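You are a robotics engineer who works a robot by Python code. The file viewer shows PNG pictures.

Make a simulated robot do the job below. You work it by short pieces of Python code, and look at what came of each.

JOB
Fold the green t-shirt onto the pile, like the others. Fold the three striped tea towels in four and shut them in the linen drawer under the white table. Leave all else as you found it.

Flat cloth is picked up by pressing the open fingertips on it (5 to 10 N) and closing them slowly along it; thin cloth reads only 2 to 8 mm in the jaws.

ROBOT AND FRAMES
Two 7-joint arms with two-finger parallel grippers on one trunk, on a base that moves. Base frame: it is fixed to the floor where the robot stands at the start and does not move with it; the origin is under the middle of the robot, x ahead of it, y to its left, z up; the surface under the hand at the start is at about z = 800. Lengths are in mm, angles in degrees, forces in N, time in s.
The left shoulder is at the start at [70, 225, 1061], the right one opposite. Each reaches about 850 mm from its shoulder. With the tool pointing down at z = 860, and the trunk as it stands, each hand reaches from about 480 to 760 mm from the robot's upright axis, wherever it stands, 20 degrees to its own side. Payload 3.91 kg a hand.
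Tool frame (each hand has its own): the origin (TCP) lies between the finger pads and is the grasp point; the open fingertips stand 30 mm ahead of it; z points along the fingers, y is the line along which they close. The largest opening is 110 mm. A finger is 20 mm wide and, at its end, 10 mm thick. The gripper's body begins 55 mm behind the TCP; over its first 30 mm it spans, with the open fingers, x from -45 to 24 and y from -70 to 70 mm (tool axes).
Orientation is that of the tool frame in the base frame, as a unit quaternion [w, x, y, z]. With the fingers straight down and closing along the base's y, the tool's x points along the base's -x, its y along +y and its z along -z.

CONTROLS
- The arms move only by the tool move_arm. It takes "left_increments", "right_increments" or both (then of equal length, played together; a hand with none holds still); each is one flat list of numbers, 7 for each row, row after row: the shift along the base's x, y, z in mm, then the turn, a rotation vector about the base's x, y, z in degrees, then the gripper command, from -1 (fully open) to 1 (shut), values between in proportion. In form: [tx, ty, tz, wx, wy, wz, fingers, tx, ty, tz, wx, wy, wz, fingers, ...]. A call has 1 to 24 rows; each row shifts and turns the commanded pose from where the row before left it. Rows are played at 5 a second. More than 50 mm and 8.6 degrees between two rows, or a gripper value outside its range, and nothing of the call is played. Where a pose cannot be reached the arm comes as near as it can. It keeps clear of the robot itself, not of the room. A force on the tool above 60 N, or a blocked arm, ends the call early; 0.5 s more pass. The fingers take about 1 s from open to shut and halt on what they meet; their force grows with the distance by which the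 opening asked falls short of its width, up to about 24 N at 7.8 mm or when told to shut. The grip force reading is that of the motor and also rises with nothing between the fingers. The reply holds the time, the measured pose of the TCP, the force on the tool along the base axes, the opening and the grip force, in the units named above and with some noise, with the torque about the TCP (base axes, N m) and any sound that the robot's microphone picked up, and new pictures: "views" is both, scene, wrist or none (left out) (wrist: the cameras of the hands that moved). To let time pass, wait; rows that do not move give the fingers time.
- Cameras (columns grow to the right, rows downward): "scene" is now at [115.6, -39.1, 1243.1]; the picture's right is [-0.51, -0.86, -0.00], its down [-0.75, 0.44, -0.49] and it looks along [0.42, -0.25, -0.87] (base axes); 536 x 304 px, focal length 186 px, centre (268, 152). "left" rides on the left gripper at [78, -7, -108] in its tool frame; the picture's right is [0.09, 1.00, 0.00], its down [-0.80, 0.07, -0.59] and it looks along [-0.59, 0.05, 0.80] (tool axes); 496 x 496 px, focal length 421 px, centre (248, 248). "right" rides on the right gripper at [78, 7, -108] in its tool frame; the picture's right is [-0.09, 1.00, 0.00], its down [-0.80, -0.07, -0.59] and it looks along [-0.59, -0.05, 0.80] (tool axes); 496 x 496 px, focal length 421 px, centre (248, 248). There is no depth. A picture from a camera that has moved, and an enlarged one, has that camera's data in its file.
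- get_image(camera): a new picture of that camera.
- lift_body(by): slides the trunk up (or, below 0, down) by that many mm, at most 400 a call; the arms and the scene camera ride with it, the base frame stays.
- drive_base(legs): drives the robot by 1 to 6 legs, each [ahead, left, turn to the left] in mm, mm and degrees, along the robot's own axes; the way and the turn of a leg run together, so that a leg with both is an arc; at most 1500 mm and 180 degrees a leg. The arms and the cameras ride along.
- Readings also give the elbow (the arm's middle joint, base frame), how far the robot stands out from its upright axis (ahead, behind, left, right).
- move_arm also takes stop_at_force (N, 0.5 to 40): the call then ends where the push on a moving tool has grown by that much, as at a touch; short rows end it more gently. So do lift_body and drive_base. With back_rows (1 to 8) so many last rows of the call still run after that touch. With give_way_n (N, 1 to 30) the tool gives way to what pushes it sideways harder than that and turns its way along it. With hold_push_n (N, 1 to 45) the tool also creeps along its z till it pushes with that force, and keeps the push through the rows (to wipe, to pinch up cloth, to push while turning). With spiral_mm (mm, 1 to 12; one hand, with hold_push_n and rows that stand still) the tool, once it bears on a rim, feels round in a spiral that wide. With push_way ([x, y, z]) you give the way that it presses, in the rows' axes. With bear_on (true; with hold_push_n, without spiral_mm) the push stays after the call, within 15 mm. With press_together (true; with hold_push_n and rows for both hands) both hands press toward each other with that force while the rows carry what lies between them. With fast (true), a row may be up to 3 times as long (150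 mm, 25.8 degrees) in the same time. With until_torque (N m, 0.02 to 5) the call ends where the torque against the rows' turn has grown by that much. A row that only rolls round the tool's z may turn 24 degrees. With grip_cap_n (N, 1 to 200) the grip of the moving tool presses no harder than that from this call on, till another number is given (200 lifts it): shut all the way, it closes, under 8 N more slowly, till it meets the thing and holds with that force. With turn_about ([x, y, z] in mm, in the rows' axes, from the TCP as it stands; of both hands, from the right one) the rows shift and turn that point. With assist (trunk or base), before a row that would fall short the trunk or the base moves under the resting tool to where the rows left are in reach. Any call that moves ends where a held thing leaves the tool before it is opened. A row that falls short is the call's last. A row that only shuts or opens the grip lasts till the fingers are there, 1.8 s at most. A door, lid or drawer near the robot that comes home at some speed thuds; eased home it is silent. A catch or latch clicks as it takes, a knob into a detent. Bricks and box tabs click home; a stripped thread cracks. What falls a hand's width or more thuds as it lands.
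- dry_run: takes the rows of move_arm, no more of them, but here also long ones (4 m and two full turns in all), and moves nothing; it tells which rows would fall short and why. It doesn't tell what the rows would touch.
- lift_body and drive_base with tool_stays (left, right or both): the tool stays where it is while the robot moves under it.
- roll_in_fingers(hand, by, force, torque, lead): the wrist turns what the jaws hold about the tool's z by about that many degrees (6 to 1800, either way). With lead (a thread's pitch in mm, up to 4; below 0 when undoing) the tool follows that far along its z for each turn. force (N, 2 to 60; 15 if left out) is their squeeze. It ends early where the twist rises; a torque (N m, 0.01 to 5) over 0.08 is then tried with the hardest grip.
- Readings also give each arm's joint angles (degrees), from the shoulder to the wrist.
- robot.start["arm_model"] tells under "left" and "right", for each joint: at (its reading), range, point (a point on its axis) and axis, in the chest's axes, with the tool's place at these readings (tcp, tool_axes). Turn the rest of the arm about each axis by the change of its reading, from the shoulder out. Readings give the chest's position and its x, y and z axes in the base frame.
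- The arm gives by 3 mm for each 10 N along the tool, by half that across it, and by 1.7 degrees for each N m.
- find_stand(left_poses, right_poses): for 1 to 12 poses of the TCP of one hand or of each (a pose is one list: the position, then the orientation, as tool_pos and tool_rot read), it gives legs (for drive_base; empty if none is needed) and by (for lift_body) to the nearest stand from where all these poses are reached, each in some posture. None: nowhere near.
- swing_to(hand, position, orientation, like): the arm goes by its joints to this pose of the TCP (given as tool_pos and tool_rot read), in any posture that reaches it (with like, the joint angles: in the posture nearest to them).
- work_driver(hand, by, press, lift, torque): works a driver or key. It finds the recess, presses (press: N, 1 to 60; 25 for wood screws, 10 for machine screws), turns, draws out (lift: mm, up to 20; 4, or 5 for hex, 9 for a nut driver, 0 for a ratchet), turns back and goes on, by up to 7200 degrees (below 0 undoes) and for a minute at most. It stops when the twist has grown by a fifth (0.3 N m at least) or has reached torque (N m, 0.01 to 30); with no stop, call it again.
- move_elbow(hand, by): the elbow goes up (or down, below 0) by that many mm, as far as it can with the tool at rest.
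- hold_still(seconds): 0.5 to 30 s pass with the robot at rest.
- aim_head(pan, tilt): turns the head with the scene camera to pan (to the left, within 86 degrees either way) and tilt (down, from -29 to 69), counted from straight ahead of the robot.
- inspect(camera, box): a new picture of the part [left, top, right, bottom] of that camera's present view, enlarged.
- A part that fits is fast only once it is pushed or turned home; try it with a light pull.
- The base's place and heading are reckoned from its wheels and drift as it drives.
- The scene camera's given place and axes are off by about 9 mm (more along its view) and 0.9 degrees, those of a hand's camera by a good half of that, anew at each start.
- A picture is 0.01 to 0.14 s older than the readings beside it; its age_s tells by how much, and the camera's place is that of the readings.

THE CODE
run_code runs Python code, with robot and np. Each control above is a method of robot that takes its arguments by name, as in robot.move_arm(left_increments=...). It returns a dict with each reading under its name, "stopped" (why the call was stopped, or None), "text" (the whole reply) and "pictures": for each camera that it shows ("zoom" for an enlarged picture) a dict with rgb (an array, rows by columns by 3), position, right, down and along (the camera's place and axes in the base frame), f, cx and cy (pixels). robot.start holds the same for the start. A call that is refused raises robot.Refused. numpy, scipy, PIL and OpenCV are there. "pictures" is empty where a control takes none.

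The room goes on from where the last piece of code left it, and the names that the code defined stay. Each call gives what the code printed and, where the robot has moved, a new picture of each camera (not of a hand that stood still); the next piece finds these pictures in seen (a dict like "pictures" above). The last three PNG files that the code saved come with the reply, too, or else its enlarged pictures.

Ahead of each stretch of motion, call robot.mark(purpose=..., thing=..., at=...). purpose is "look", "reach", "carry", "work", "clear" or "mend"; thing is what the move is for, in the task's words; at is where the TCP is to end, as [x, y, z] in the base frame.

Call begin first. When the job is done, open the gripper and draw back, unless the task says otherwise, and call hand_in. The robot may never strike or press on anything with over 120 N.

Request:
begin()

```text
The code runs in /workdir/runs/start0.
t: 0.0
left_tool_pos: [369.2, -70.5, 976.1]
left_tool_rot: [-0.001, 0.0, 1.0, 0.001]
left_wrist_force: [0.0, 0.0, 0.0]
left_moment: [0.0, 0.0, 0.0]
left_grip_width: 110.1
left_gripper_force: 0.1
left_joint angles: [155.8, -2.5, -121.9, 104.7, -34.7, 54.7, -153.4]
left_elbow: [202.0, 195.0, 1329.0]
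right_tool_pos: [351.8, -503.5, 1040.8]
right_tool_rot: [-0.001, 0.001, 1.0, 0.001]
right_wrist_force: [0.0, 0.0, 0.0]
right_moment: [0.0, 0.0, 0.0]
right_grip_width: 110.1
right_gripper_force: 0.1
right_joint angles: [7.1, 141.7, -10.8, 98.1, -80.4, 50.5, 94.0]
right_elbow: [61.0, -414.0, 1295.0]
trunk travel left (down, up): [-556.0, 384.0]
robot x, y, heading: [0.8, -2.0, -0.0]
stands out: [420.0, 260.0, 290.0, 570.0]
chest position: [2.9, -2.3, 1060.9]
chest axes: [[1.0, 0.0, -0.0028], [0.0, 1.0, 0.0022], [0.0028, -0.0022, 1.0]]
head pan, tilt: [-30.4, 60.7]
at 0 s; pictures: scene, right, left
```

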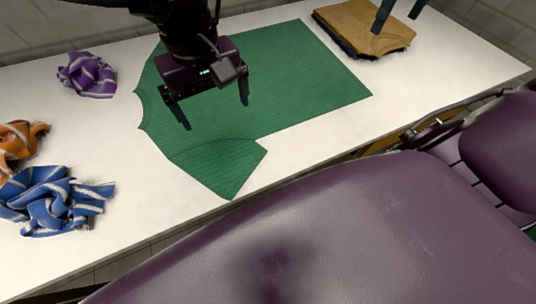

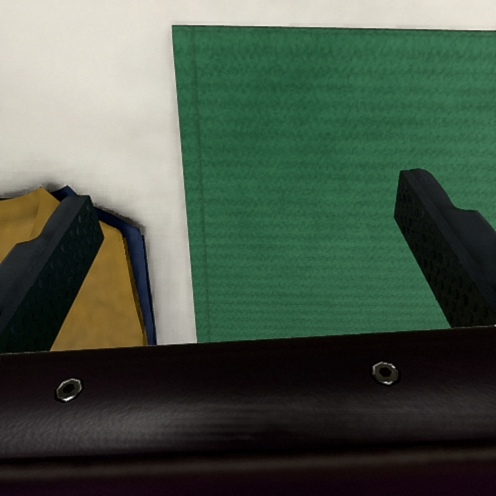

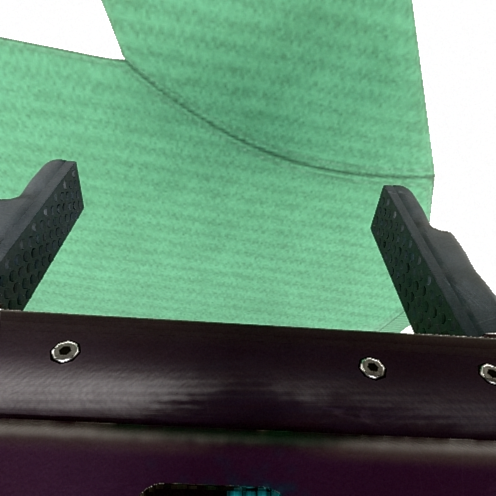

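```python
import os, json
print(os.getcwd())
s=robot.start
for k,v in s.items():
    if k not in ('pictures','text'): print(k, v)
for k,p in s['pictures'].items():
    print(k,{a:b for a,b in p.items() if a!='rgb'})
r=robot.inspect(camera='scene', box=[290,0,440,85])
print(r.keys())
r2=robot.inspect(camera='scene', box=[0,40,180,250])
r3=robot.inspect(camera='scene', box=[110,0,390,210])
```

```text
/workdir/runs/start0
stopped None
t 0.0
left_tool_pos [369.2, -70.5, 976.1]
left_tool_rot [-0.001, 0.0, 1.0, 0.001]
left_wrist_force [0.0, 0.0, 0.0]
left_moment [0.0, 0.0, 0.0]
left_grip_width 110.1
left_gripper_force 0.1
left_joint angles [155.8, -2.5, -121.9, 104.7, -34.7, 54.7, -153.4]
left_elbow [202.0, 195.0, 1329.0]
right_tool_pos [351.8, -503.5, 1040.8]
right_tool_rot [-0.001, 0.001, 1.0, 0.001]
right_wrist_force [0.0, 0.0, 0.0]
right_moment [0.0, 0.0, 0.0]
right_grip_width 110.1
right_gripper_force 0.1
right_joint angles [7.1, 141.7, -10.8, 98.1, -80.4, 50.5, 94.0]
right_elbow [61.0, -414.0, 1295.0]
trunk travel left (down, up) [-556.0, 384.0]
robot x, y, heading [0.8, -2.0, -0.0]
stands out [420.0, 260.0, 290.0, 570.0]
chest position [2.9, -2.3, 1060.9]
chest axes [[1.0, 0.0, -0.0028], [0.0, 1.0, 0.0022], [0.0028, -0.0022, 1.0]]
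head pan, tilt [-30.4, 60.7]
arm_model {'left': {'at': [155.76, -2.5, -121.86, 104.73, -34.68, 54.75, -153.41], 'range': [[-66.0, 170.0], [-23.0, 147.0], [-147.0, 147.0], [2.0, 144.0], [-84.0, 84.0], [-115.0, 115.0], [-172.0, 172.0]], 'point': [[67.1, 157.3, 0.0], [67.1, 227.3, -0.1], [103.8, 223.6, 82.0], [198.7, 197.9, 268.6], [308.1, -38.3, 150.7], [363.0, -65.8, 107.7], [363.3, -65.9, 52.7]], 'axis': [[0.0, -1.0, 0.0022], [-0.913, 0.0009, 0.408], [-0.4076, 0.0417, -0.9122], [0.7848, 0.5267, -0.3266], [-0.5129, 0.2562, -0.8193], [0.4475, 0.8943, -0.0005], [-0.004, 0.0025, 1.0]], 'slides': [False, False, False, False, False, False, False], 'tcp': [363.8, -66.3, -82.3], 'tool_axes': [[-1.0, -0.0001, -0.004], [-0.0001, 1.0, -0.0025], [0.004, -0.0025, -1.0]]}, 'right': {'at': [7.08, 141.75, -10.85, 98.09, -80.44, 50.5, 94.05], 'range': [[-66.0, 170.0], [-23.0, 147.0], [-147.0, 147.0], [2.0, 144.0], [-84.0, 84.0], [-115.0, 115.0], [-172.0, 172.0]], 'point': [[67.1, -152.7, 0.7], [67.1, -222.7, 0.9], [58.2, -278.2, 71.1], [57.2, -410.9, 235.1], [341.0, -440.4, 221.7], [345.2, -498.3, 174.2], [345.5, -498.5, 119.2]], 'axis': [[0.0, -1.0, 0.0022], [-0.992, -0.0003, -0.126], [-0.099, -0.6174, 0.7804], [0.1101, 0.7726, 0.6253], [0.0412, -0.6321, 0.7738], [0.9976, 0.0697, 0.0038], [0.0041, -0.0032, -1.0]], 'slides': [False, False, False, False, False, False, False], 'tcp': [346.0, -498.9, -15.8], 'tool_axes': [[-1.0, 0.0009, -0.0041], [0.0009, 1.0, -0.0032], [0.0041, -0.0032, -1.0]]}}
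scene {'position': array([ 115.6,  -39.1, 1243.1]), 'right': array([-5.053e-01, -8.629e-01, -5.000e-04]), 'down': array([-0.7541,  0.4419, -0.4858]), 'along': array([ 0.4195, -0.2451, -0.874 ]), 'f': 185.7, 'cx': 268.0, 'cy': 152.0, 'age_s': 0.033}
right {'position': array([ 274.3, -497.1, 1149.6]), 'right': array([0.0864, 0.9962, 0.0016]), 'down': array([ 0.8018, -0.0704,  0.5935]), 'along': array([ 0.5914, -0.05  , -0.8048]), 'f': 420.7, 'cx': 248.0, 'cy': 248.0, 'age_s': 0.045}
left {'position': array([ 291.5,  -77.8, 1084.4]), 'right': array([-0.0907,  0.9959,  0.0024]), 'down': array([0.8014, 0.0716, 0.5939]), 'along': array([ 0.5913,  0.0559, -0.8045]), 'f': 420.7, 'cx': 248.0, 'cy': 248.0, 'age_s': 0.031}
dict_keys(['stopped', 'text', '3.57 times; it has an f, cx and cy of its own', 'pictures'])
at 0 s; pictures: 002_zoom.png, 003_zoom.png, 004_zoom.png
```

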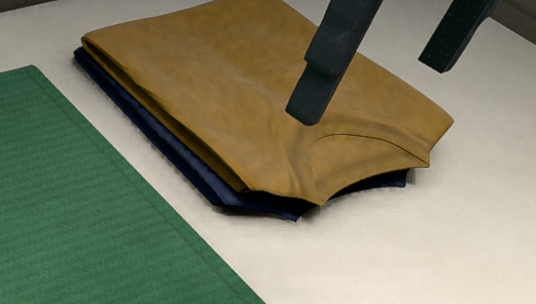

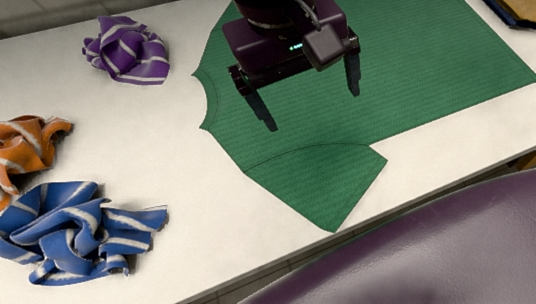

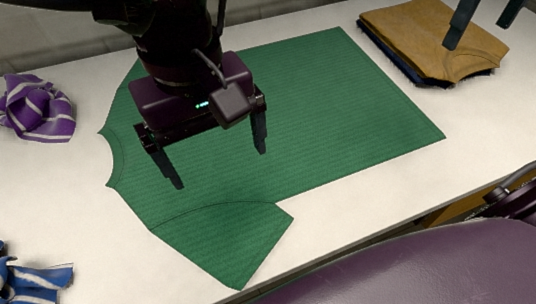

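```python
import cv2
from PIL import Image
from scipy.spatial.transform import Rotation as Rot
np.set_printoptions(precision=1, suppress=True, linewidth=150)
def ray(p,u,v):
    d=np.array(p['along'])+np.array(p['right'])*(u-p['cx'])/p['f']+np.array(p['down'])*(v-p['cy'])/p['f']
    return d/np.linalg.norm(d)
def unp(p,u,v,z=800):
    d=ray(p,u,v); o=np.array(p['position'])
    return o+d*(z-o[2])/d[2]
def proj(p,P):
    P=np.asarray(P,float)-np.array(p['position'])
    zc=P@np.array(p['along'])
    return np.stack([p['cx']+p['f']*(P@np.array(p['right']))/zc, p['cy']+p['f']*(P@np.array(p['down']))/zc],-1)
def save(name,img,sc=1):
    if sc!=1: img=cv2.resize(img,None,fx=sc,fy=sc,interpolation=cv2.INTER_CUBIC)
    Image.fromarray(np.ascontiguousarray(img).astype(np.uint8)).save(name)
def ortho(ps,x0,x1,y0,y1,z=800,res=1.0,grid=50,name=None,marks=None):
    # image: up=+x, left=+y
    if isinstance(ps,dict): ps=[ps]
    xs=np.arange(x1,x0,-res); ys=np.arange(y1,y0,-res)
    X,Y=np.meshgrid(xs,ys,indexing='ij')
    P=np.stack([X,Y,np.full_like(X,z)],-1).astype(float)
    out=np.zeros(X.shape+(3,),np.uint8)
    for p in ps:
        uv=proj(p,P).astype(np.float32)
        zc=(P-np.array(p['position']))@np.array(p['along'])
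        h,w=p['rgb'].shape[:2]
        m=(zc>0)&(uv[...,0]>=0.5)&(uv[...,0]<=w-0.5)&(uv[...,1]>=0.5)&(uv[...,1]<=h-0.5)
        im=cv2.remap(np.ascontiguousarray(p['rgb']),uv[...,0]-0.5,uv[...,1]-0.5,cv2.INTER_CUBIC)
        out[m]=im[m]
    raw=out.copy()
    if grid:
        ov=out.copy()
        for x in np.arange(np.ceil(x0/grid)*grid,x1,grid):
            r=int(round((x1-x)/res)); cv2.line(ov,(0,r),(out.shape[1],r),(255,0,0) if x%(2*grid)==0 else (0,160,255),1)
        for y in np.arange(np.ceil(y0/grid)*grid,y1,grid):
            c=int(round((y1-y)/res)); cv2.line(ov,(c,0),(c,out.shape[0]),(255,0,0) if y%(2*grid)==0 else (0,160,255),1)
        out=cv2.addWeighted(ov,0.3,out,0.7,0)
        for x in np.arange(np.ceil(x0/grid)*grid,x1,grid):
            if x%(2*grid)==0: cv2.putText(out,str(int(x)),(2,int((x1-x)/res)-2),0,0.4,(255,0,0),1)
        for y in np.arange(np.ceil(y0/grid)*grid,y1,grid):
            if y%(2*grid)==0: cv2.putText(out,str(int(y)),(int((y1-y)/res)+2,12),0,0.4,(255,0,0),1)
    if marks is not None:
        for m in marks:
            cv2.circle(out,(int(round((y1-m[1])/res)),int(round((x1-m[0])/res))),4,(255,255,0),1)
    if name: save(name,out)
    return raw
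def zoom(box,cam='scene'):
    return robot.inspect(camera=cam,box=[int(b) for b in box])['pictures']['zoom']
def tiles(cam='scene',n=3,W=536,H=304):
    ps=[]
    for i in range(n):
        for j in range(n):
            l=max(0,i*W/n-3); t=max(0,j*H/n-3)
            ps.append(zoom([l,t,min(W,(i+1)*W/n+3),min(H,(j+1)*H/n+3)],cam))
    return ps
T0=tiles()
print({k:v for k,v in T0[0].items() if k!='rgb'},T0[0]['rgb'].shape)
_=ortho(T0,100,950,-1000,600,res=1.25,name='o.png')
```

```text
{'position': array([ 115.6,  -39.1, 1243.1]), 'right': array([-0.5, -0.9, -0. ]), 'down': array([-0.8,  0.4, -0.5]), 'along': array([ 0.4, -0.2, -0.9]), 'f': 542.9, 'cx': 783.4, 'cy': 444.3, 'age_s': 0.033} (304, 536, 3)
at 0 s; pictures: o.png
```

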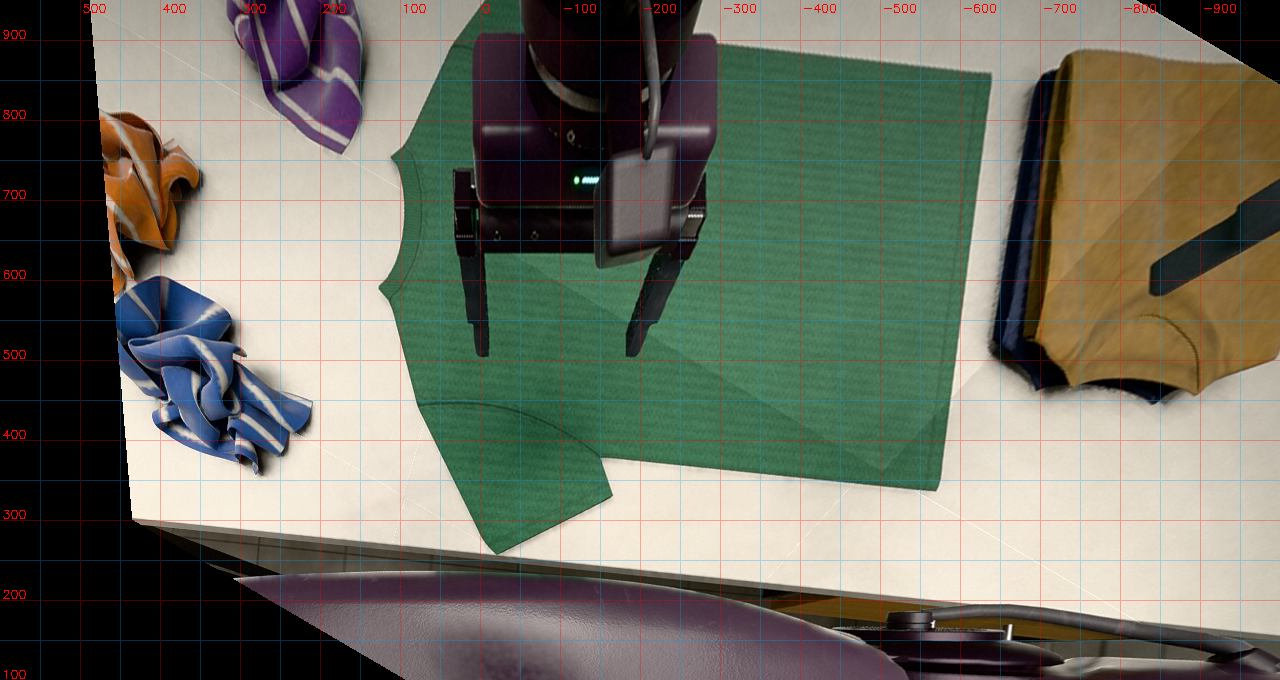

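```python
robot.mark(purpose='look',thing='table, tea towels and pile',at=[369,-70,976])
r=robot.aim_head(pan=35,tilt=45); A1=r['pictures']['scene']; TA1=tiles()
save('a1.png',A1['rgb'],2)
r=robot.aim_head(pan=-45,tilt=42); A2=r['pictures']['scene']; TA2=tiles()
save('a2.png',A2['rgb'],2)
_=ortho(TA2+TA1,0,1400,-1500,1300,res=2,grid=100,name='o.png')
```

```text
at 4 s; pictures: scene, a1.png, a2.png, o.png
```

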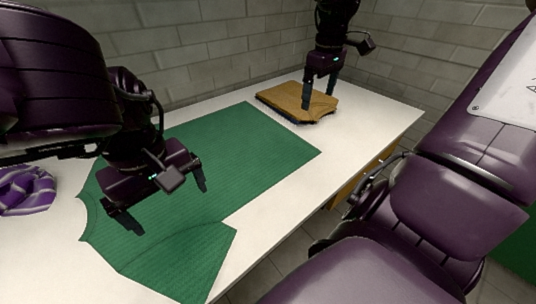

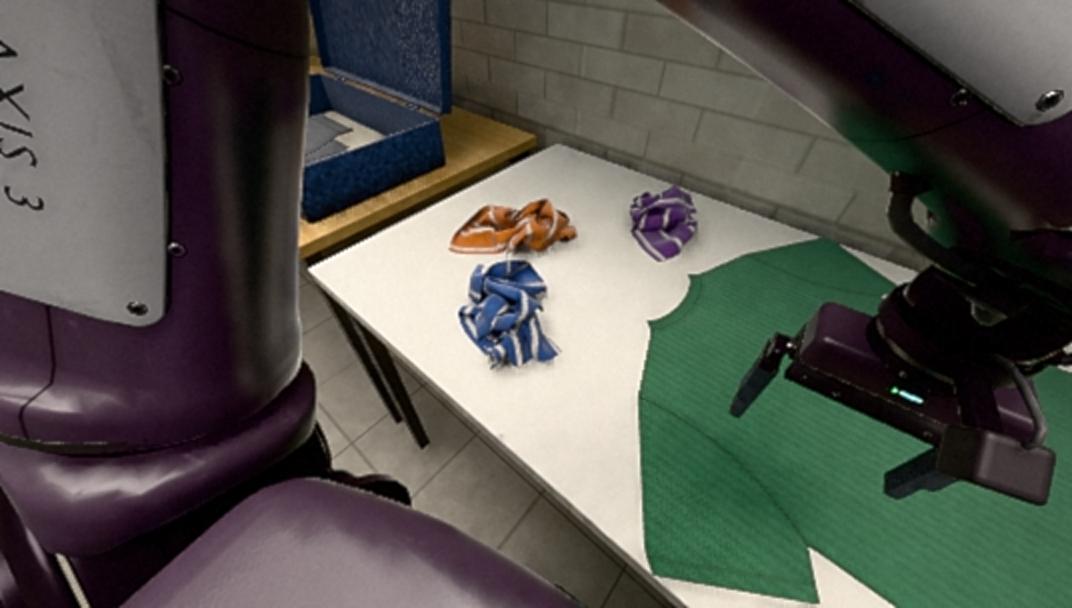

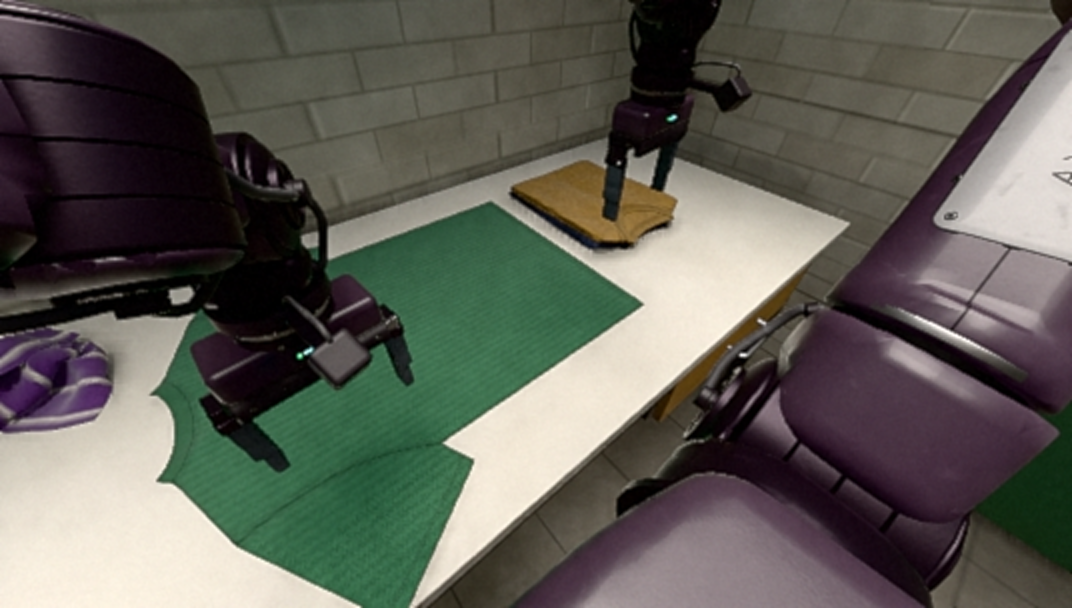

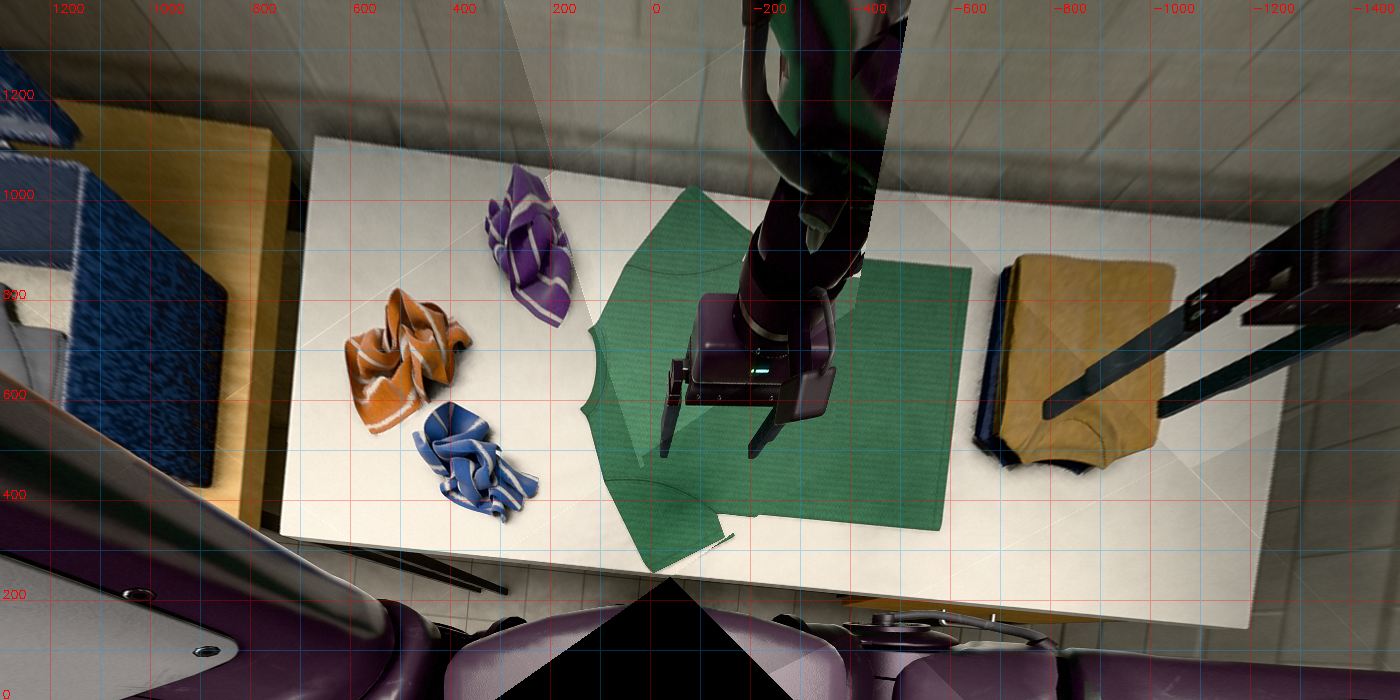

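```python
z1=zoom([245,70,350,130]); z2=zoom([50,180,130,260]); z3=zoom([310,110,440,220])
save('z1.png',z1['rgb'],2); save('z2.png',z2['rgb'],1.5); save('z3.png',z3['rgb'],2)
```

```text
at 4 s; pictures: z1.png, z2.png, z3.png
```

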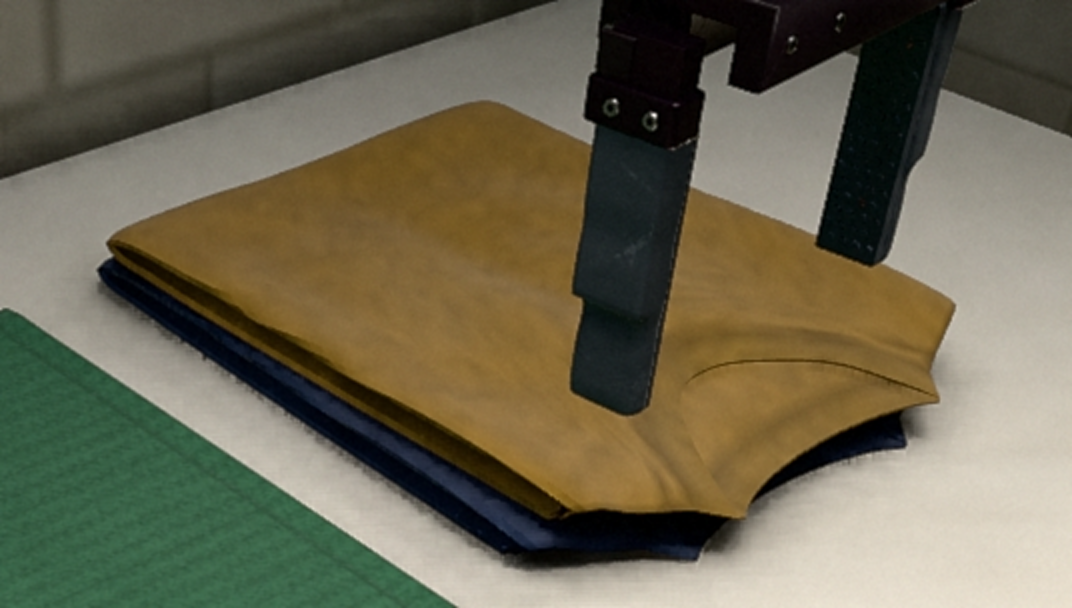

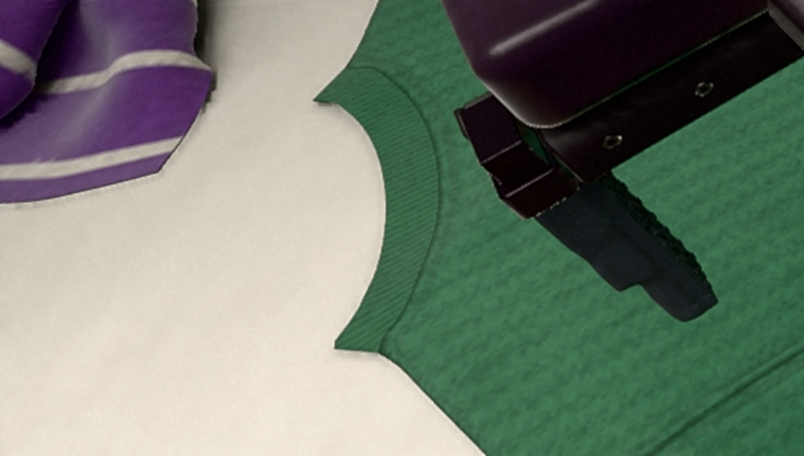

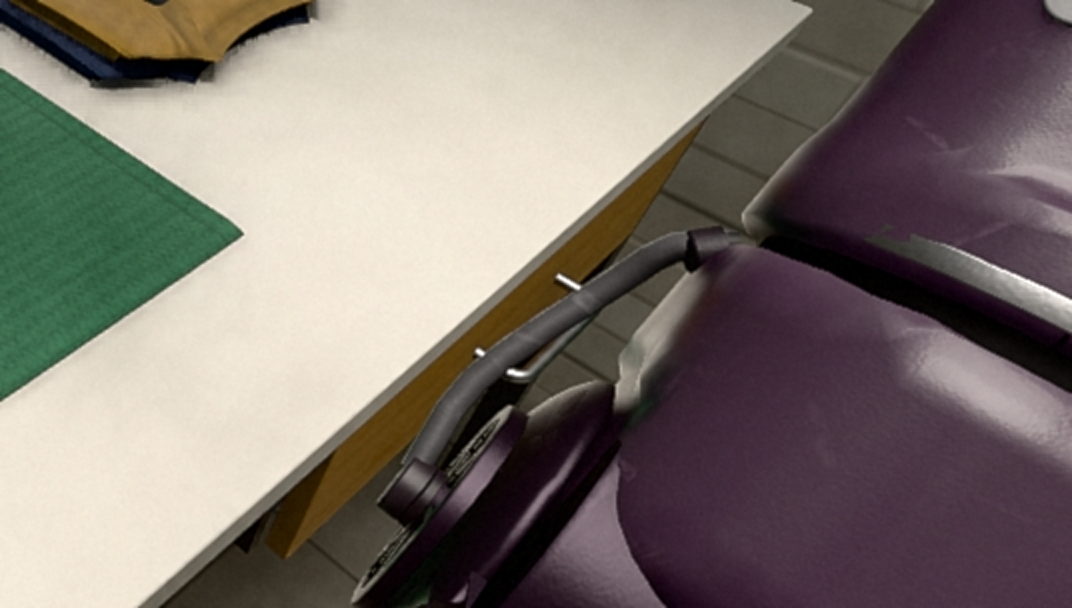

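```python
AM=robot.start['arm_model']
def q2R(q): return Rot.from_quat([q[1],q[2],q[3],q[0]]).as_matrix()
def R2q(R):
    x,y,z,w=Rot.from_matrix(R).as_quat(); return [float(w),float(x),float(y),float(z)]
RD=np.array([[-1,0,0],[0,1,0],[0,0,-1.]])
def Rz(a): return Rot.from_euler('z',a,degrees=True).as_matrix()
def Ry(a): return Rot.from_euler('y',a,degrees=True).as_matrix()
def Rx(a): return Rot.from_euler('x',a,degrees=True).as_matrix()
def fk(side,q,full=False):
    m=AM[side]; R=np.eye(3); t=np.zeros(3); pts=[];axs=[]
    for i in range(7):
        a=np.array(m['axis'][i]); a=a/np.linalg.norm(a); p=np.array(m['point'][i])
        pts.append(R@p+t); axs.append(R@a)
        Ri=Rot.from_rotvec(a*np.radians(q[i]-m['at'][i])).as_matrix()
        t=R@(p-Ri@p)+t; R=R@Ri
    P=R@np.array(m['tcp'])+t; RR=R@np.array(m['tool_axes']).T
    return (P,RR,np.array(pts),np.array(axs)) if full else (P,RR)
for sd in ['left','right']:
    P,RR,pts,axs=fk(sd,[0]*7,True); print(sd,P,'\n',RR.round(2),'\n',pts,'\n',axs)
for x in [700,800,860,900,950,1000]:
    try:
        r=robot.find_stand(left_poses=[[x,0,830]+R2q(RD)],right_poses=[[x-50,-560,830]+R2q(RD)])
        print(x,r['text'])
    except Exception as e: print(x,e)
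for x in [860,950,1000]:
    try:
        r=robot.find_stand(left_poses=[[x,0,830]+R2q(RD)])
        print(x,r['text'])
    except Exception as e: print(x,e)
```

```text
left [  69.3  225.3 -850.2] 
 [[-1.  0.  0.]
 [ 0.  1. -0.]
 [-0. -0. -1.]] 
 [[  67.1  157.3    0. ]
 [  67.1  227.3   -0.2]
 [  67.4  227.1  -90.2]
 [  87.9  226.7 -300.1]
 [  68.7  226.1 -585.2]
 [  68.9  225.9 -660.2]
 [  69.   225.7 -715.2]] 
 [[ 0. -1.  0.]
 [ 1.  0.  0.]
 [-0.  0.  1.]
 [-0. -1.  0.]
 [ 1. -0.  0.]
 [-0. -1.  0.]
 [-0.  0.  1.]]
right [  69.4 -224.5 -849. ] 
 [[-1. -0.  0.]
 [-0.  1. -0.]
 [-0. -0. -1.]] 
 [[  67.1 -152.7    0.7]
 [  67.1 -222.7    0.9]
 [  67.4 -222.9  -89. ]
 [  87.9 -223.3 -299. ]
 [  68.8 -224.  -584. ]
 [  68.9 -224.1 -659. ]
 [  69.1 -224.3 -714. ]] 
 [[ 0. -1.  0.]
 [-1. -0. -0.]
 [ 0. -0. -1.]
 [ 0. -1.  0.]
 [-1. -0. -0.]
 [ 0. -1.  0.]
 [ 0. -0. -1.]]
700 legs: [[150.0, -75.0, 0.0]]
by: 0.0
800 legs: [[225.0, -75.0, 0.0]]
by: 0.0
860 legs: [[225.0, -225.0, 0.0]]
by: 0.0
900 legs: [[225.0, -225.0, 0.0]]
by: 0.0
950 legs: None
by: None
1000 legs: None
by: None
860 legs: [[225.0, -75.0, 0.0], [0.0, 0.0, -15.0]]
by: 0.0
950 legs: [[225.0, -150.0, 0.0], [0.0, 0.0, -30.0]]
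by: 0.0
1000 legs: [[225.0, -150.0, 0.0], [0.0, 0.0, -30.0]]
by: 0.0
at 4 s; pictures: scene
```

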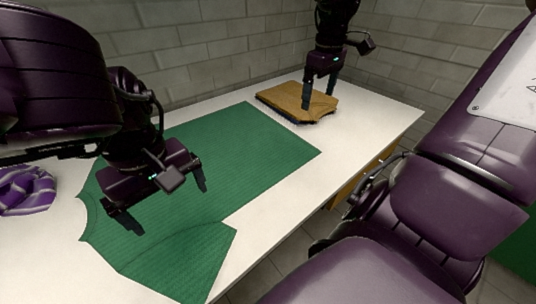

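```python
import time
from scipy.optimize import least_squares
def ik(side,P,R,q0,w=0.0,iters=60):
    lo,hi=np.array(AM[side]['range']).T; lo=lo+2; hi=hi-2
    q=np.clip(np.array(q0,float),lo,hi)
    for it in range(iters):
        p,RR,pts,axs=fk(side,q,True)
        e=np.r_[(P-p)/200,Rot.from_matrix(R@RR.T).as_rotvec()]
        if np.linalg.norm(e)<2e-3: return q,True
        J=np.vstack([np.cross(axs,p-pts).T/200,axs.T])
        free=np.ones(7,bool)
        for k in range(3):
            Jf=J*free
            dq=np.degrees(Jf.T@np.linalg.solve(Jf@Jf.T+0.003*np.eye(6),e))
            bad=((q<=lo+1e-6)&(dq<0))|((q>=hi-1e-6)&(dq>0))
            if not bad.any(): break
            free&=~bad
        dq*=min(1,25/np.abs(dq).max())
        q=np.clip(q+dq,lo,hi)
    return q,False
seeds={'low':[10,30,-20,60,20,-60,0],'out':[20,80,-60,80,-50,-40,30],'up':[7,141,-10,98,-80,50,94]}
for sd in ['left','right']:
    for k,q in seeds.items():
        print(sd,k,fk(sd,q)[0],fk(sd,q)[1][:,2].round(2))
rng=np.random.default_rng(0)
def ikmany(side,P,R,n=8):
    lo,hi=np.array(AM[side]['range']).T; out=[]
    for i in range(n):
        q,ok=ik(side,np.array(P,float),R,rng.uniform(lo,hi)*0.8,iters=40)
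        if ok: out.append(q)
    return out
for dz in [0,150,300]:
    for tilt in [0,30]:
        s=''
        for x in range(200,900,50):
            o=ikmany('left',[x,260,825-1061-dz],Ry(-tilt)@RD,n=5)
            s+=f'{x}:{len(o)} '
        print(dz,tilt,s)
```

```text
left low [ 484.8  521.7 -552.9] [ 0.2  0.6 -0.8]
left out [ 306.3  655.4 -474.5] [-0.1  0.6 -0.8]
left up [351.6 501.3 -18.6] [ 0. -0. -1.]
right low [ 484.8 -519.6 -550.4] [ 0.2 -0.6 -0.8]
right out [ 306.3 -652.8 -471.6] [-0.1 -0.6 -0.8]
right up [ 351.6 -496.9  -16.4] [ 0. -0. -1.]
0 0 200:0 250:0 300:0 350:1 400:1 450:3 500:2 550:2 600:2 650:2 700:2 750:0 800:0 850:0 
0 30 200:0 250:0 300:0 350:0 400:2 450:3 500:3 550:4 600:4 650:1 700:5 750:3 800:4 850:0 
code6:18: RuntimeWarning: divide by zero encountered in scalar divide
  dq*=min(1,25/np.abs(dq).max())
150 0 200:0 250:4 300:1 350:3 400:4 450:3 500:4 550:4 600:1 650:3 700:0 750:0 800:0 850:0 
150 30 200:0 250:0 300:2 350:3 400:3 450:2 500:5 550:4 600:5 650:2 700:5 750:4 800:0 850:0 
300 0 200:3 250:1 300:3 350:2 400:3 450:1 500:3 550:4 600:4 650:0 700:0 750:0 800:0 850:0 
300 30 200:4 250:3 300:3 350:5 400:1 450:3 500:4 550:3 600:3 650:4 700:3 750:0 800:0 850:0
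at 4 s; pictures: none, as the robot has not moved
```

```python
TH=-5.5
def B(p): return Rz(TH)@np.array(p,float)      # table -> base
def Tt(p): return Rz(-TH)@np.array(p,float)     # base -> table
def camT(p):
    q=dict(p)
    for k in ['position','right','down','along']: q[k]=Tt(p[k])
    return q
def orthoT(ps,*a,**k):
    if isinstance(ps,dict): ps=[ps]
    return ortho([camT(p) for p in ps],*a,**k)
_=orthoT(TA1+TA2+T0,200,1150,-1000,400,res=1.0,name='o.png')
_=orthoT(TA1,200,1150,-300,900,res=1.0,name='o2.png')
S0=robot.start['pictures']
_=orthoT([S0['left'],S0['right']],200,1150,-1000,400,res=1.0,name='o3.png')
```

```text
at 4 s; pictures: o.png, o2.png, o3.png
```

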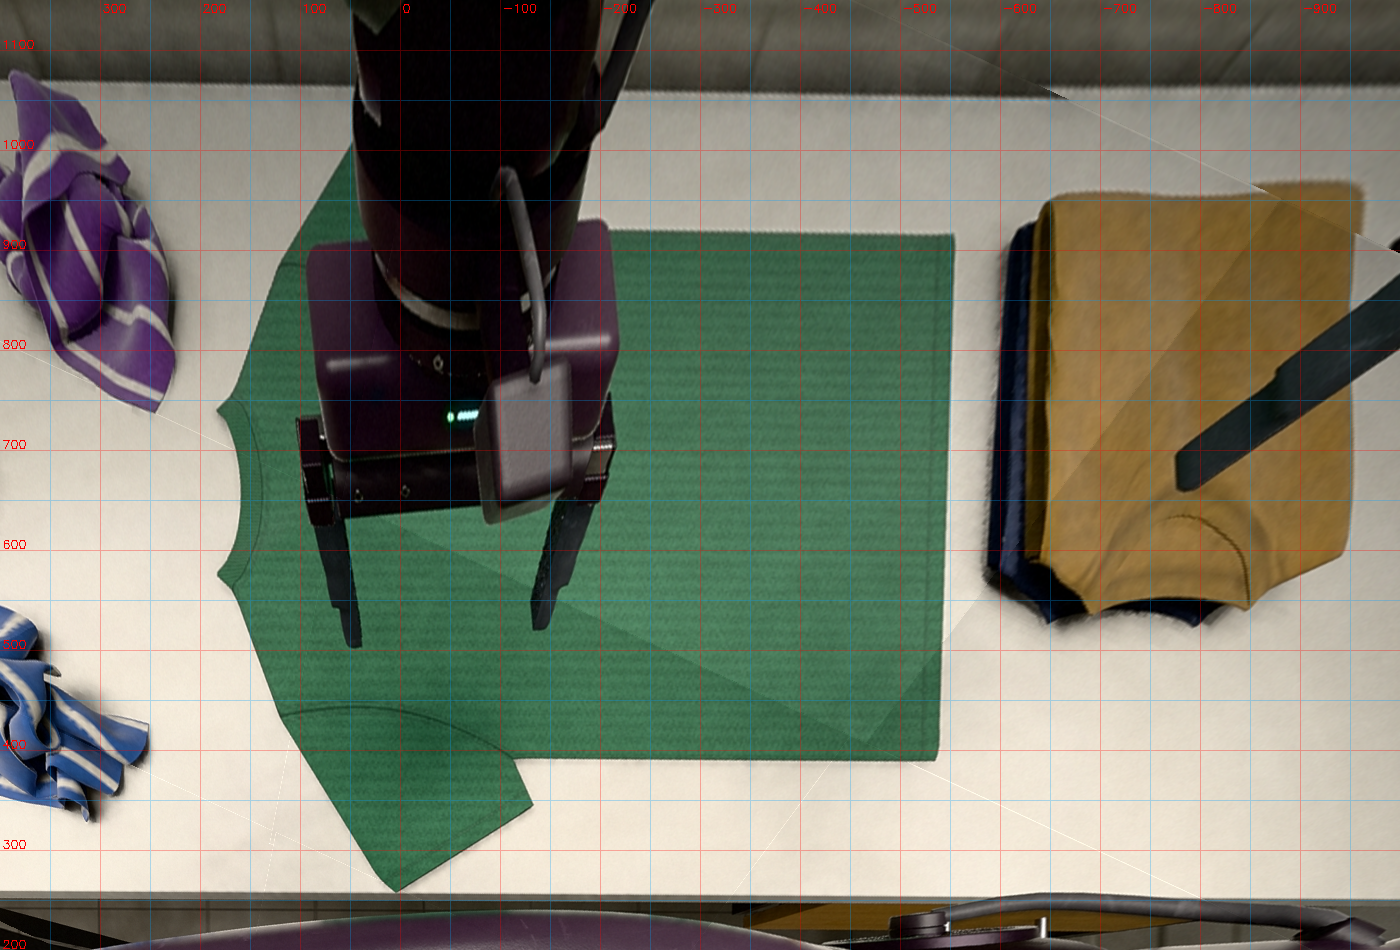

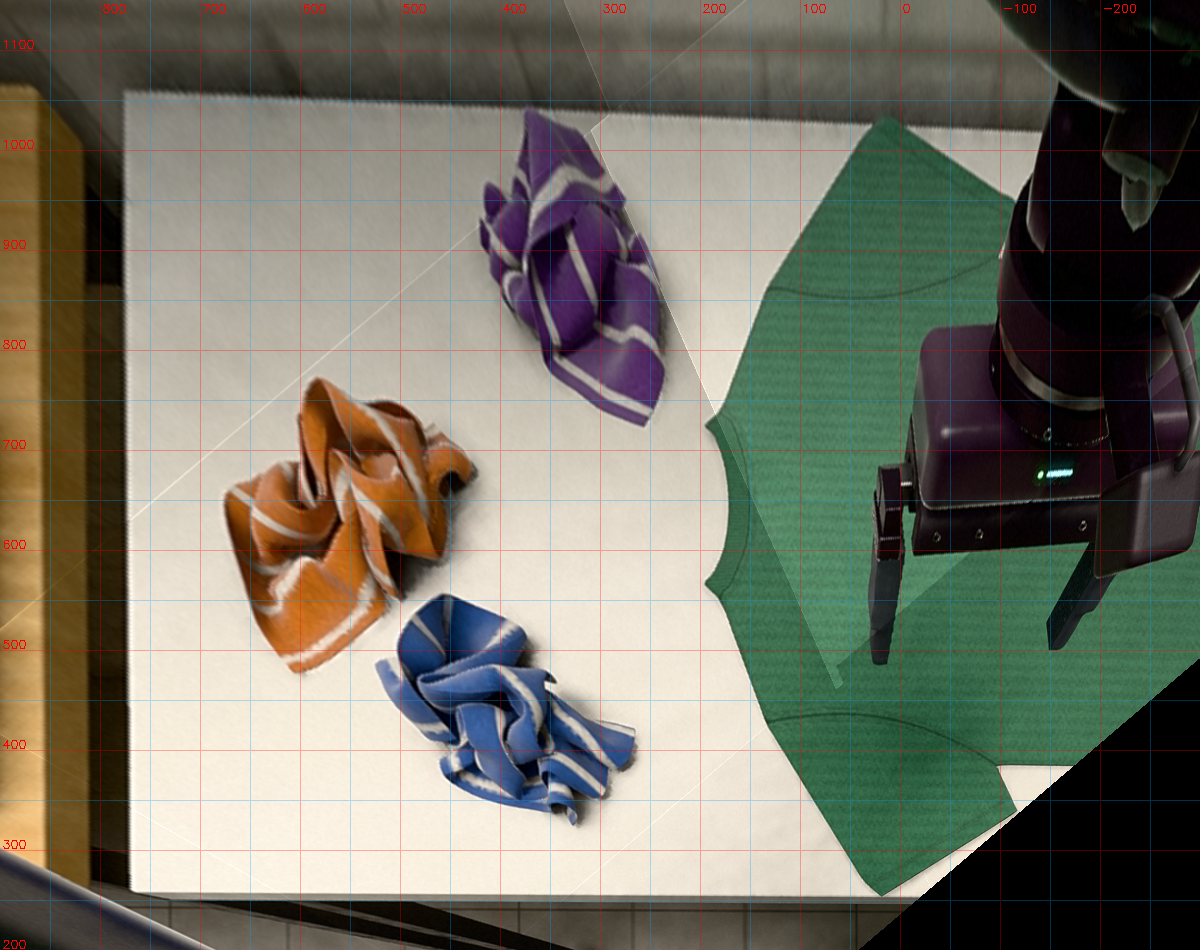

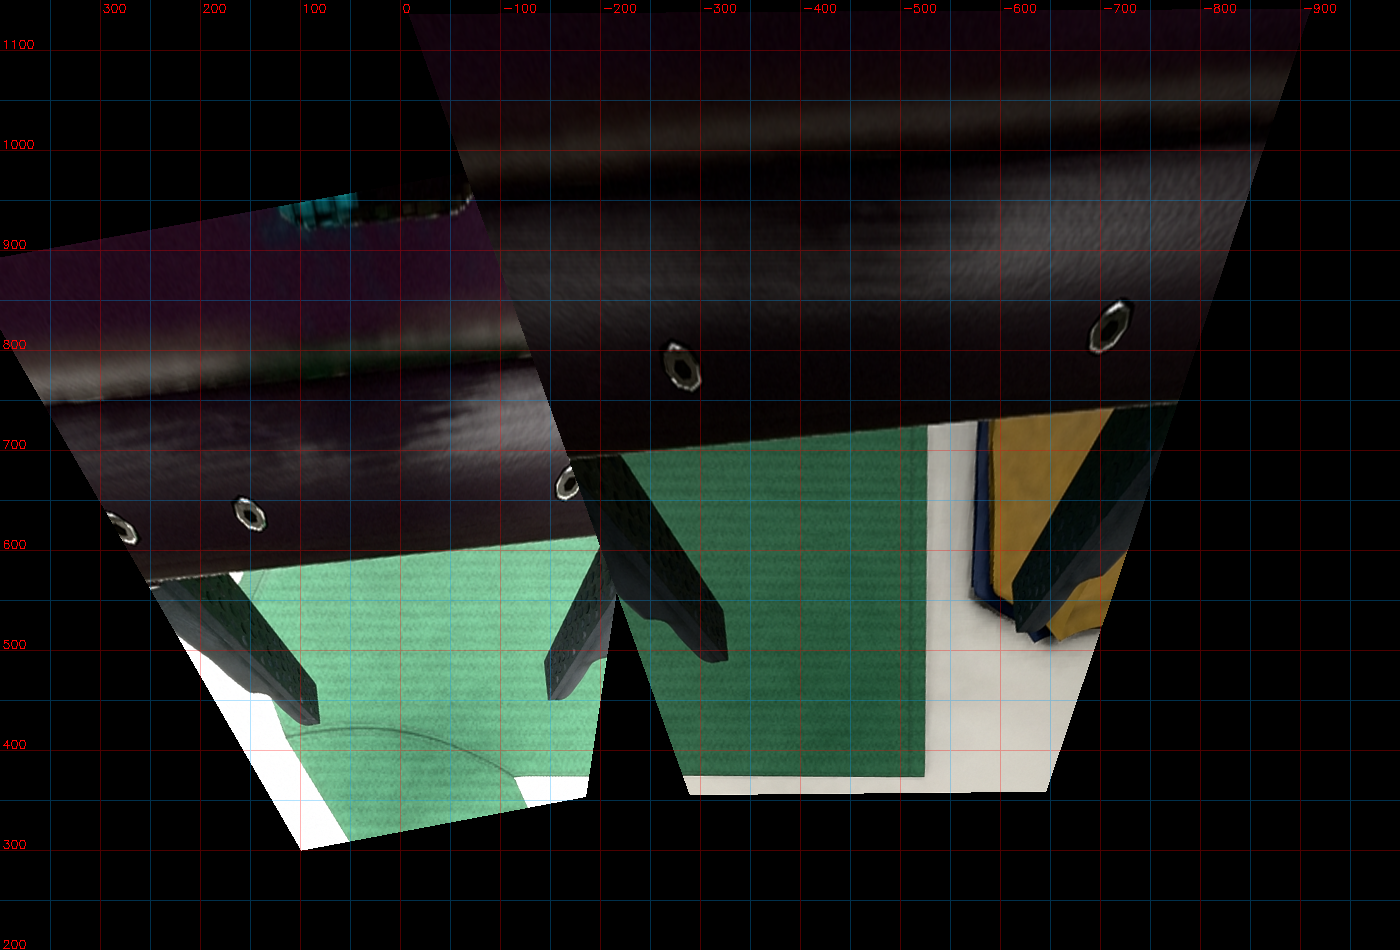

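```python
ST=dict(robot.start)
def upd(r):
    global ST
    for k,v in r.items():
        if k not in ('pictures','text'): ST[k]=v
    return r
robot.mark(purpose='reach',thing='green t-shirt',at=[369,-70,1126])
r=upd(robot.lift_body(by=150)); print(r['text'])
r=upd(robot.aim_head(pan=-5,tilt=58)); A3=r['pictures']['scene']; TA3=tiles()
L3=robot.get_image(camera='left')['pictures']['left']; R3=robot.get_image(camera='right')['pictures']['right']
ST3=dict(ST)
def stitch(ps,base,k=3):
    # join tiles to one picture, k times the size
    H,W=base['rgb'].shape[:2]
    out=np.zeros((H*k,W*k,3),np.uint8); f=base['f']*k; cx=base['cx']*k; cy=base['cy']*k
    for p in ps:
        s=f/p['f']; h,w=p['rgb'].shape[:2]
        M=np.array([[s,0,cx-s*p['cx']+0.5*s-0.5],[0,s,cy-s*p['cy']+0.5*s-0.5]])
        im=cv2.warpAffine(np.ascontiguousarray(p['rgb']),M,(W*k,H*k),flags=cv2.INTER_CUBIC,borderMode=cv2.BORDER_REPLICATE)
        m=cv2.warpAffine(np.ones((h,w),np.uint8),M,(W*k,H*k),flags=cv2.INTER_NEAREST)>0
        out[m]=im[m]
    q={a:base[a] for a in ['position','right','down','along']}; q.update(rgb=out,f=f,cx=cx,cy=cy); return q
H0=stitch(T0,S0['scene']);H1=stitch(TA1,A1);H2=stitch(TA2,A2);H3=stitch(TA3,A3)
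save('h3.png',H3['rgb'])
```

```text
t: 6.1
left_tool_pos: [369.9, -70.9, 1125.0]
left_tool_rot: [-0.002, 0.0, 1.0, 0.002]
left_wrist_force: [-0.7, 1.4, -1.5]
left_moment: [-0.22, -0.07, -0.25]
left_grip_width: 110.1
left_gripper_force: 0.0
left_joint angles: [155.7, -2.5, -121.9, 104.7, -34.7, 54.7, -153.5]
left_elbow: [203.0, 195.0, 1479.0]
right_tool_pos: [352.2, -503.9, 1190.5]
right_tool_rot: [-0.001, 0.001, 1.0, 0.001]
right_wrist_force: [-0.4, 1.2, -0.7]
right_moment: [-0.1, 0.15, 0.02]
right_grip_width: 110.1
right_gripper_force: 0.1
right_joint angles: [7.1, 141.8, -10.8, 98.1, -80.6, 50.6, 94.0]
right_elbow: [61.0, -414.0, 1445.0]
trunk travel left (down, up): [-706.0, 234.0]
robot x, y, heading: [0.8, -2.0, -0.0]
stands out: [420.0, 260.0, 280.0, 570.0]
chest position: [3.6, -2.9, 1210.6]
chest axes: [[1.0, 0.0, -0.003], [0.0, 1.0, 0.0024], [0.003, -0.0024, 1.0]]
head pan, tilt: [-45.1, 42.1]
at 8 s; pictures: scene, right, left, h3.png
```

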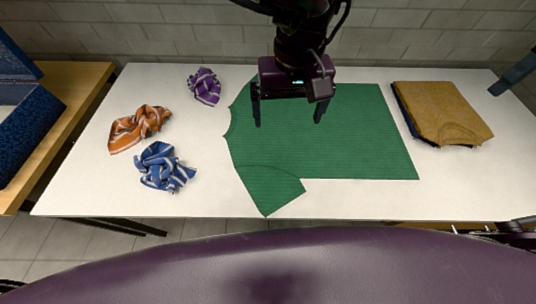

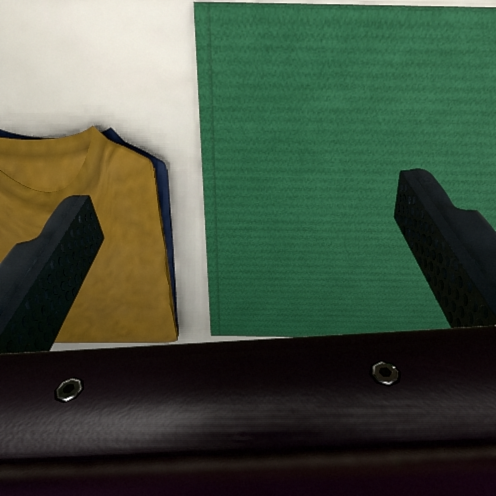

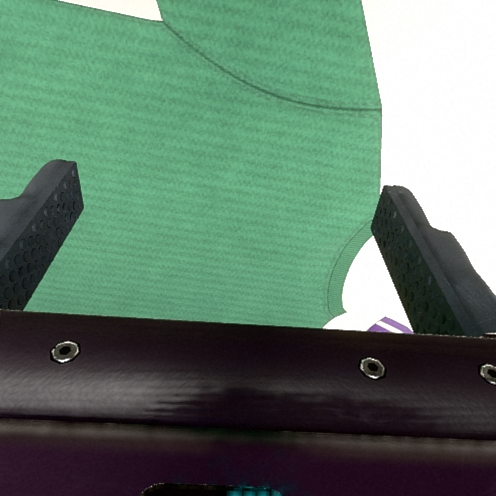

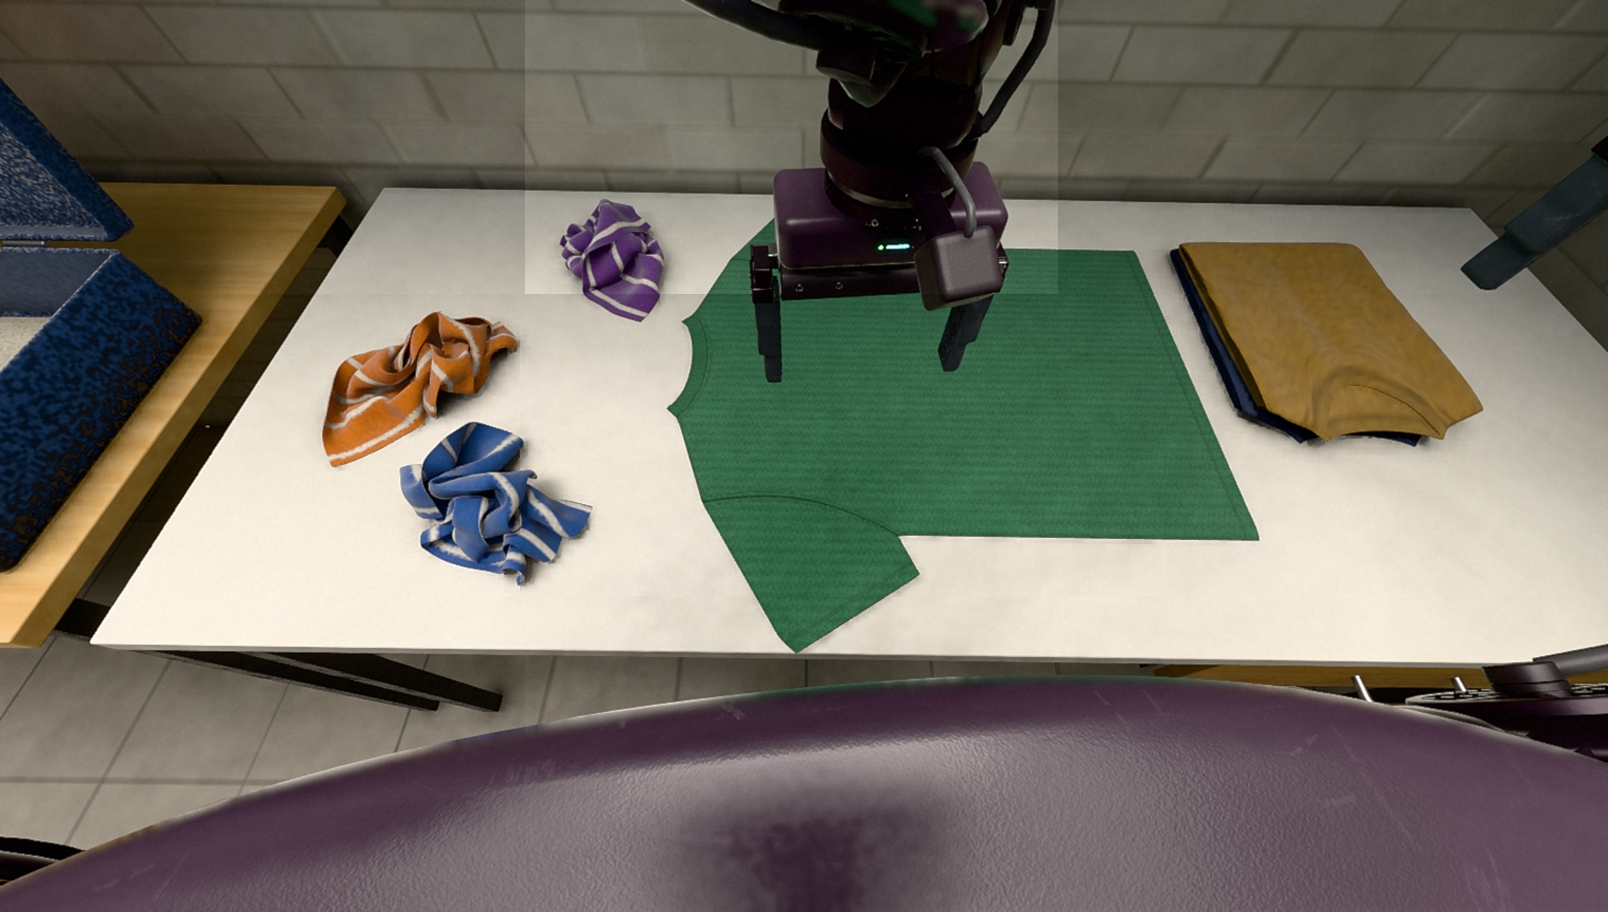

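```python
views={'H0':H0,'H1':H1,'H2':H2,'H3':H3,'L0':S0['left'],'R0':S0['right'],'L3':L3,'R3':R3}
feat={'hemN':(385,-532),'hemF':(905,-548),'colN':(572,186),'colF':(735,186),'slvT':(258,8),'slvB':(343,-128),'armN':(388,-110),'tNL':(260,770),'tFL':(1058,777),'tNR':(250,-1180),'tFR':(1060,-1200),'navyC':(520,-645)}
obs={}
sheet=[]
for fn,(u,v) in feat.items():
    row=[]
    for vn,p in views.items():
        uv=proj(p,B([u,v,802])); h,w=p['rgb'].shape[:2]
        tile=np.zeros((120,120,3),np.uint8)
        if -5<uv[0]<w+5 and -5<uv[1]<h+5:
            c=np.round(uv).astype(int); R_=30
            pad=cv2.copyMakeBorder(np.ascontiguousarray(p['rgb']),60,60,60,60,cv2.BORDER_CONSTANT)
            crop=pad[c[1]+60-R_:c[1]+60+R_,c[0]+60-R_:c[0]+60+R_]
            tile=cv2.resize(crop,(120,120),interpolation=cv2.INTER_CUBIC)
            obs[(fn,vn)]=c-R_
        cv2.putText(tile,fn+' '+vn,(2,10),0,0.35,(255,0,0),1)
        row.append(tile)
    sheet.append(np.hstack(row))
save('s.png',np.vstack(sheet))
```

```text
at 8 s; pictures: s.png
```

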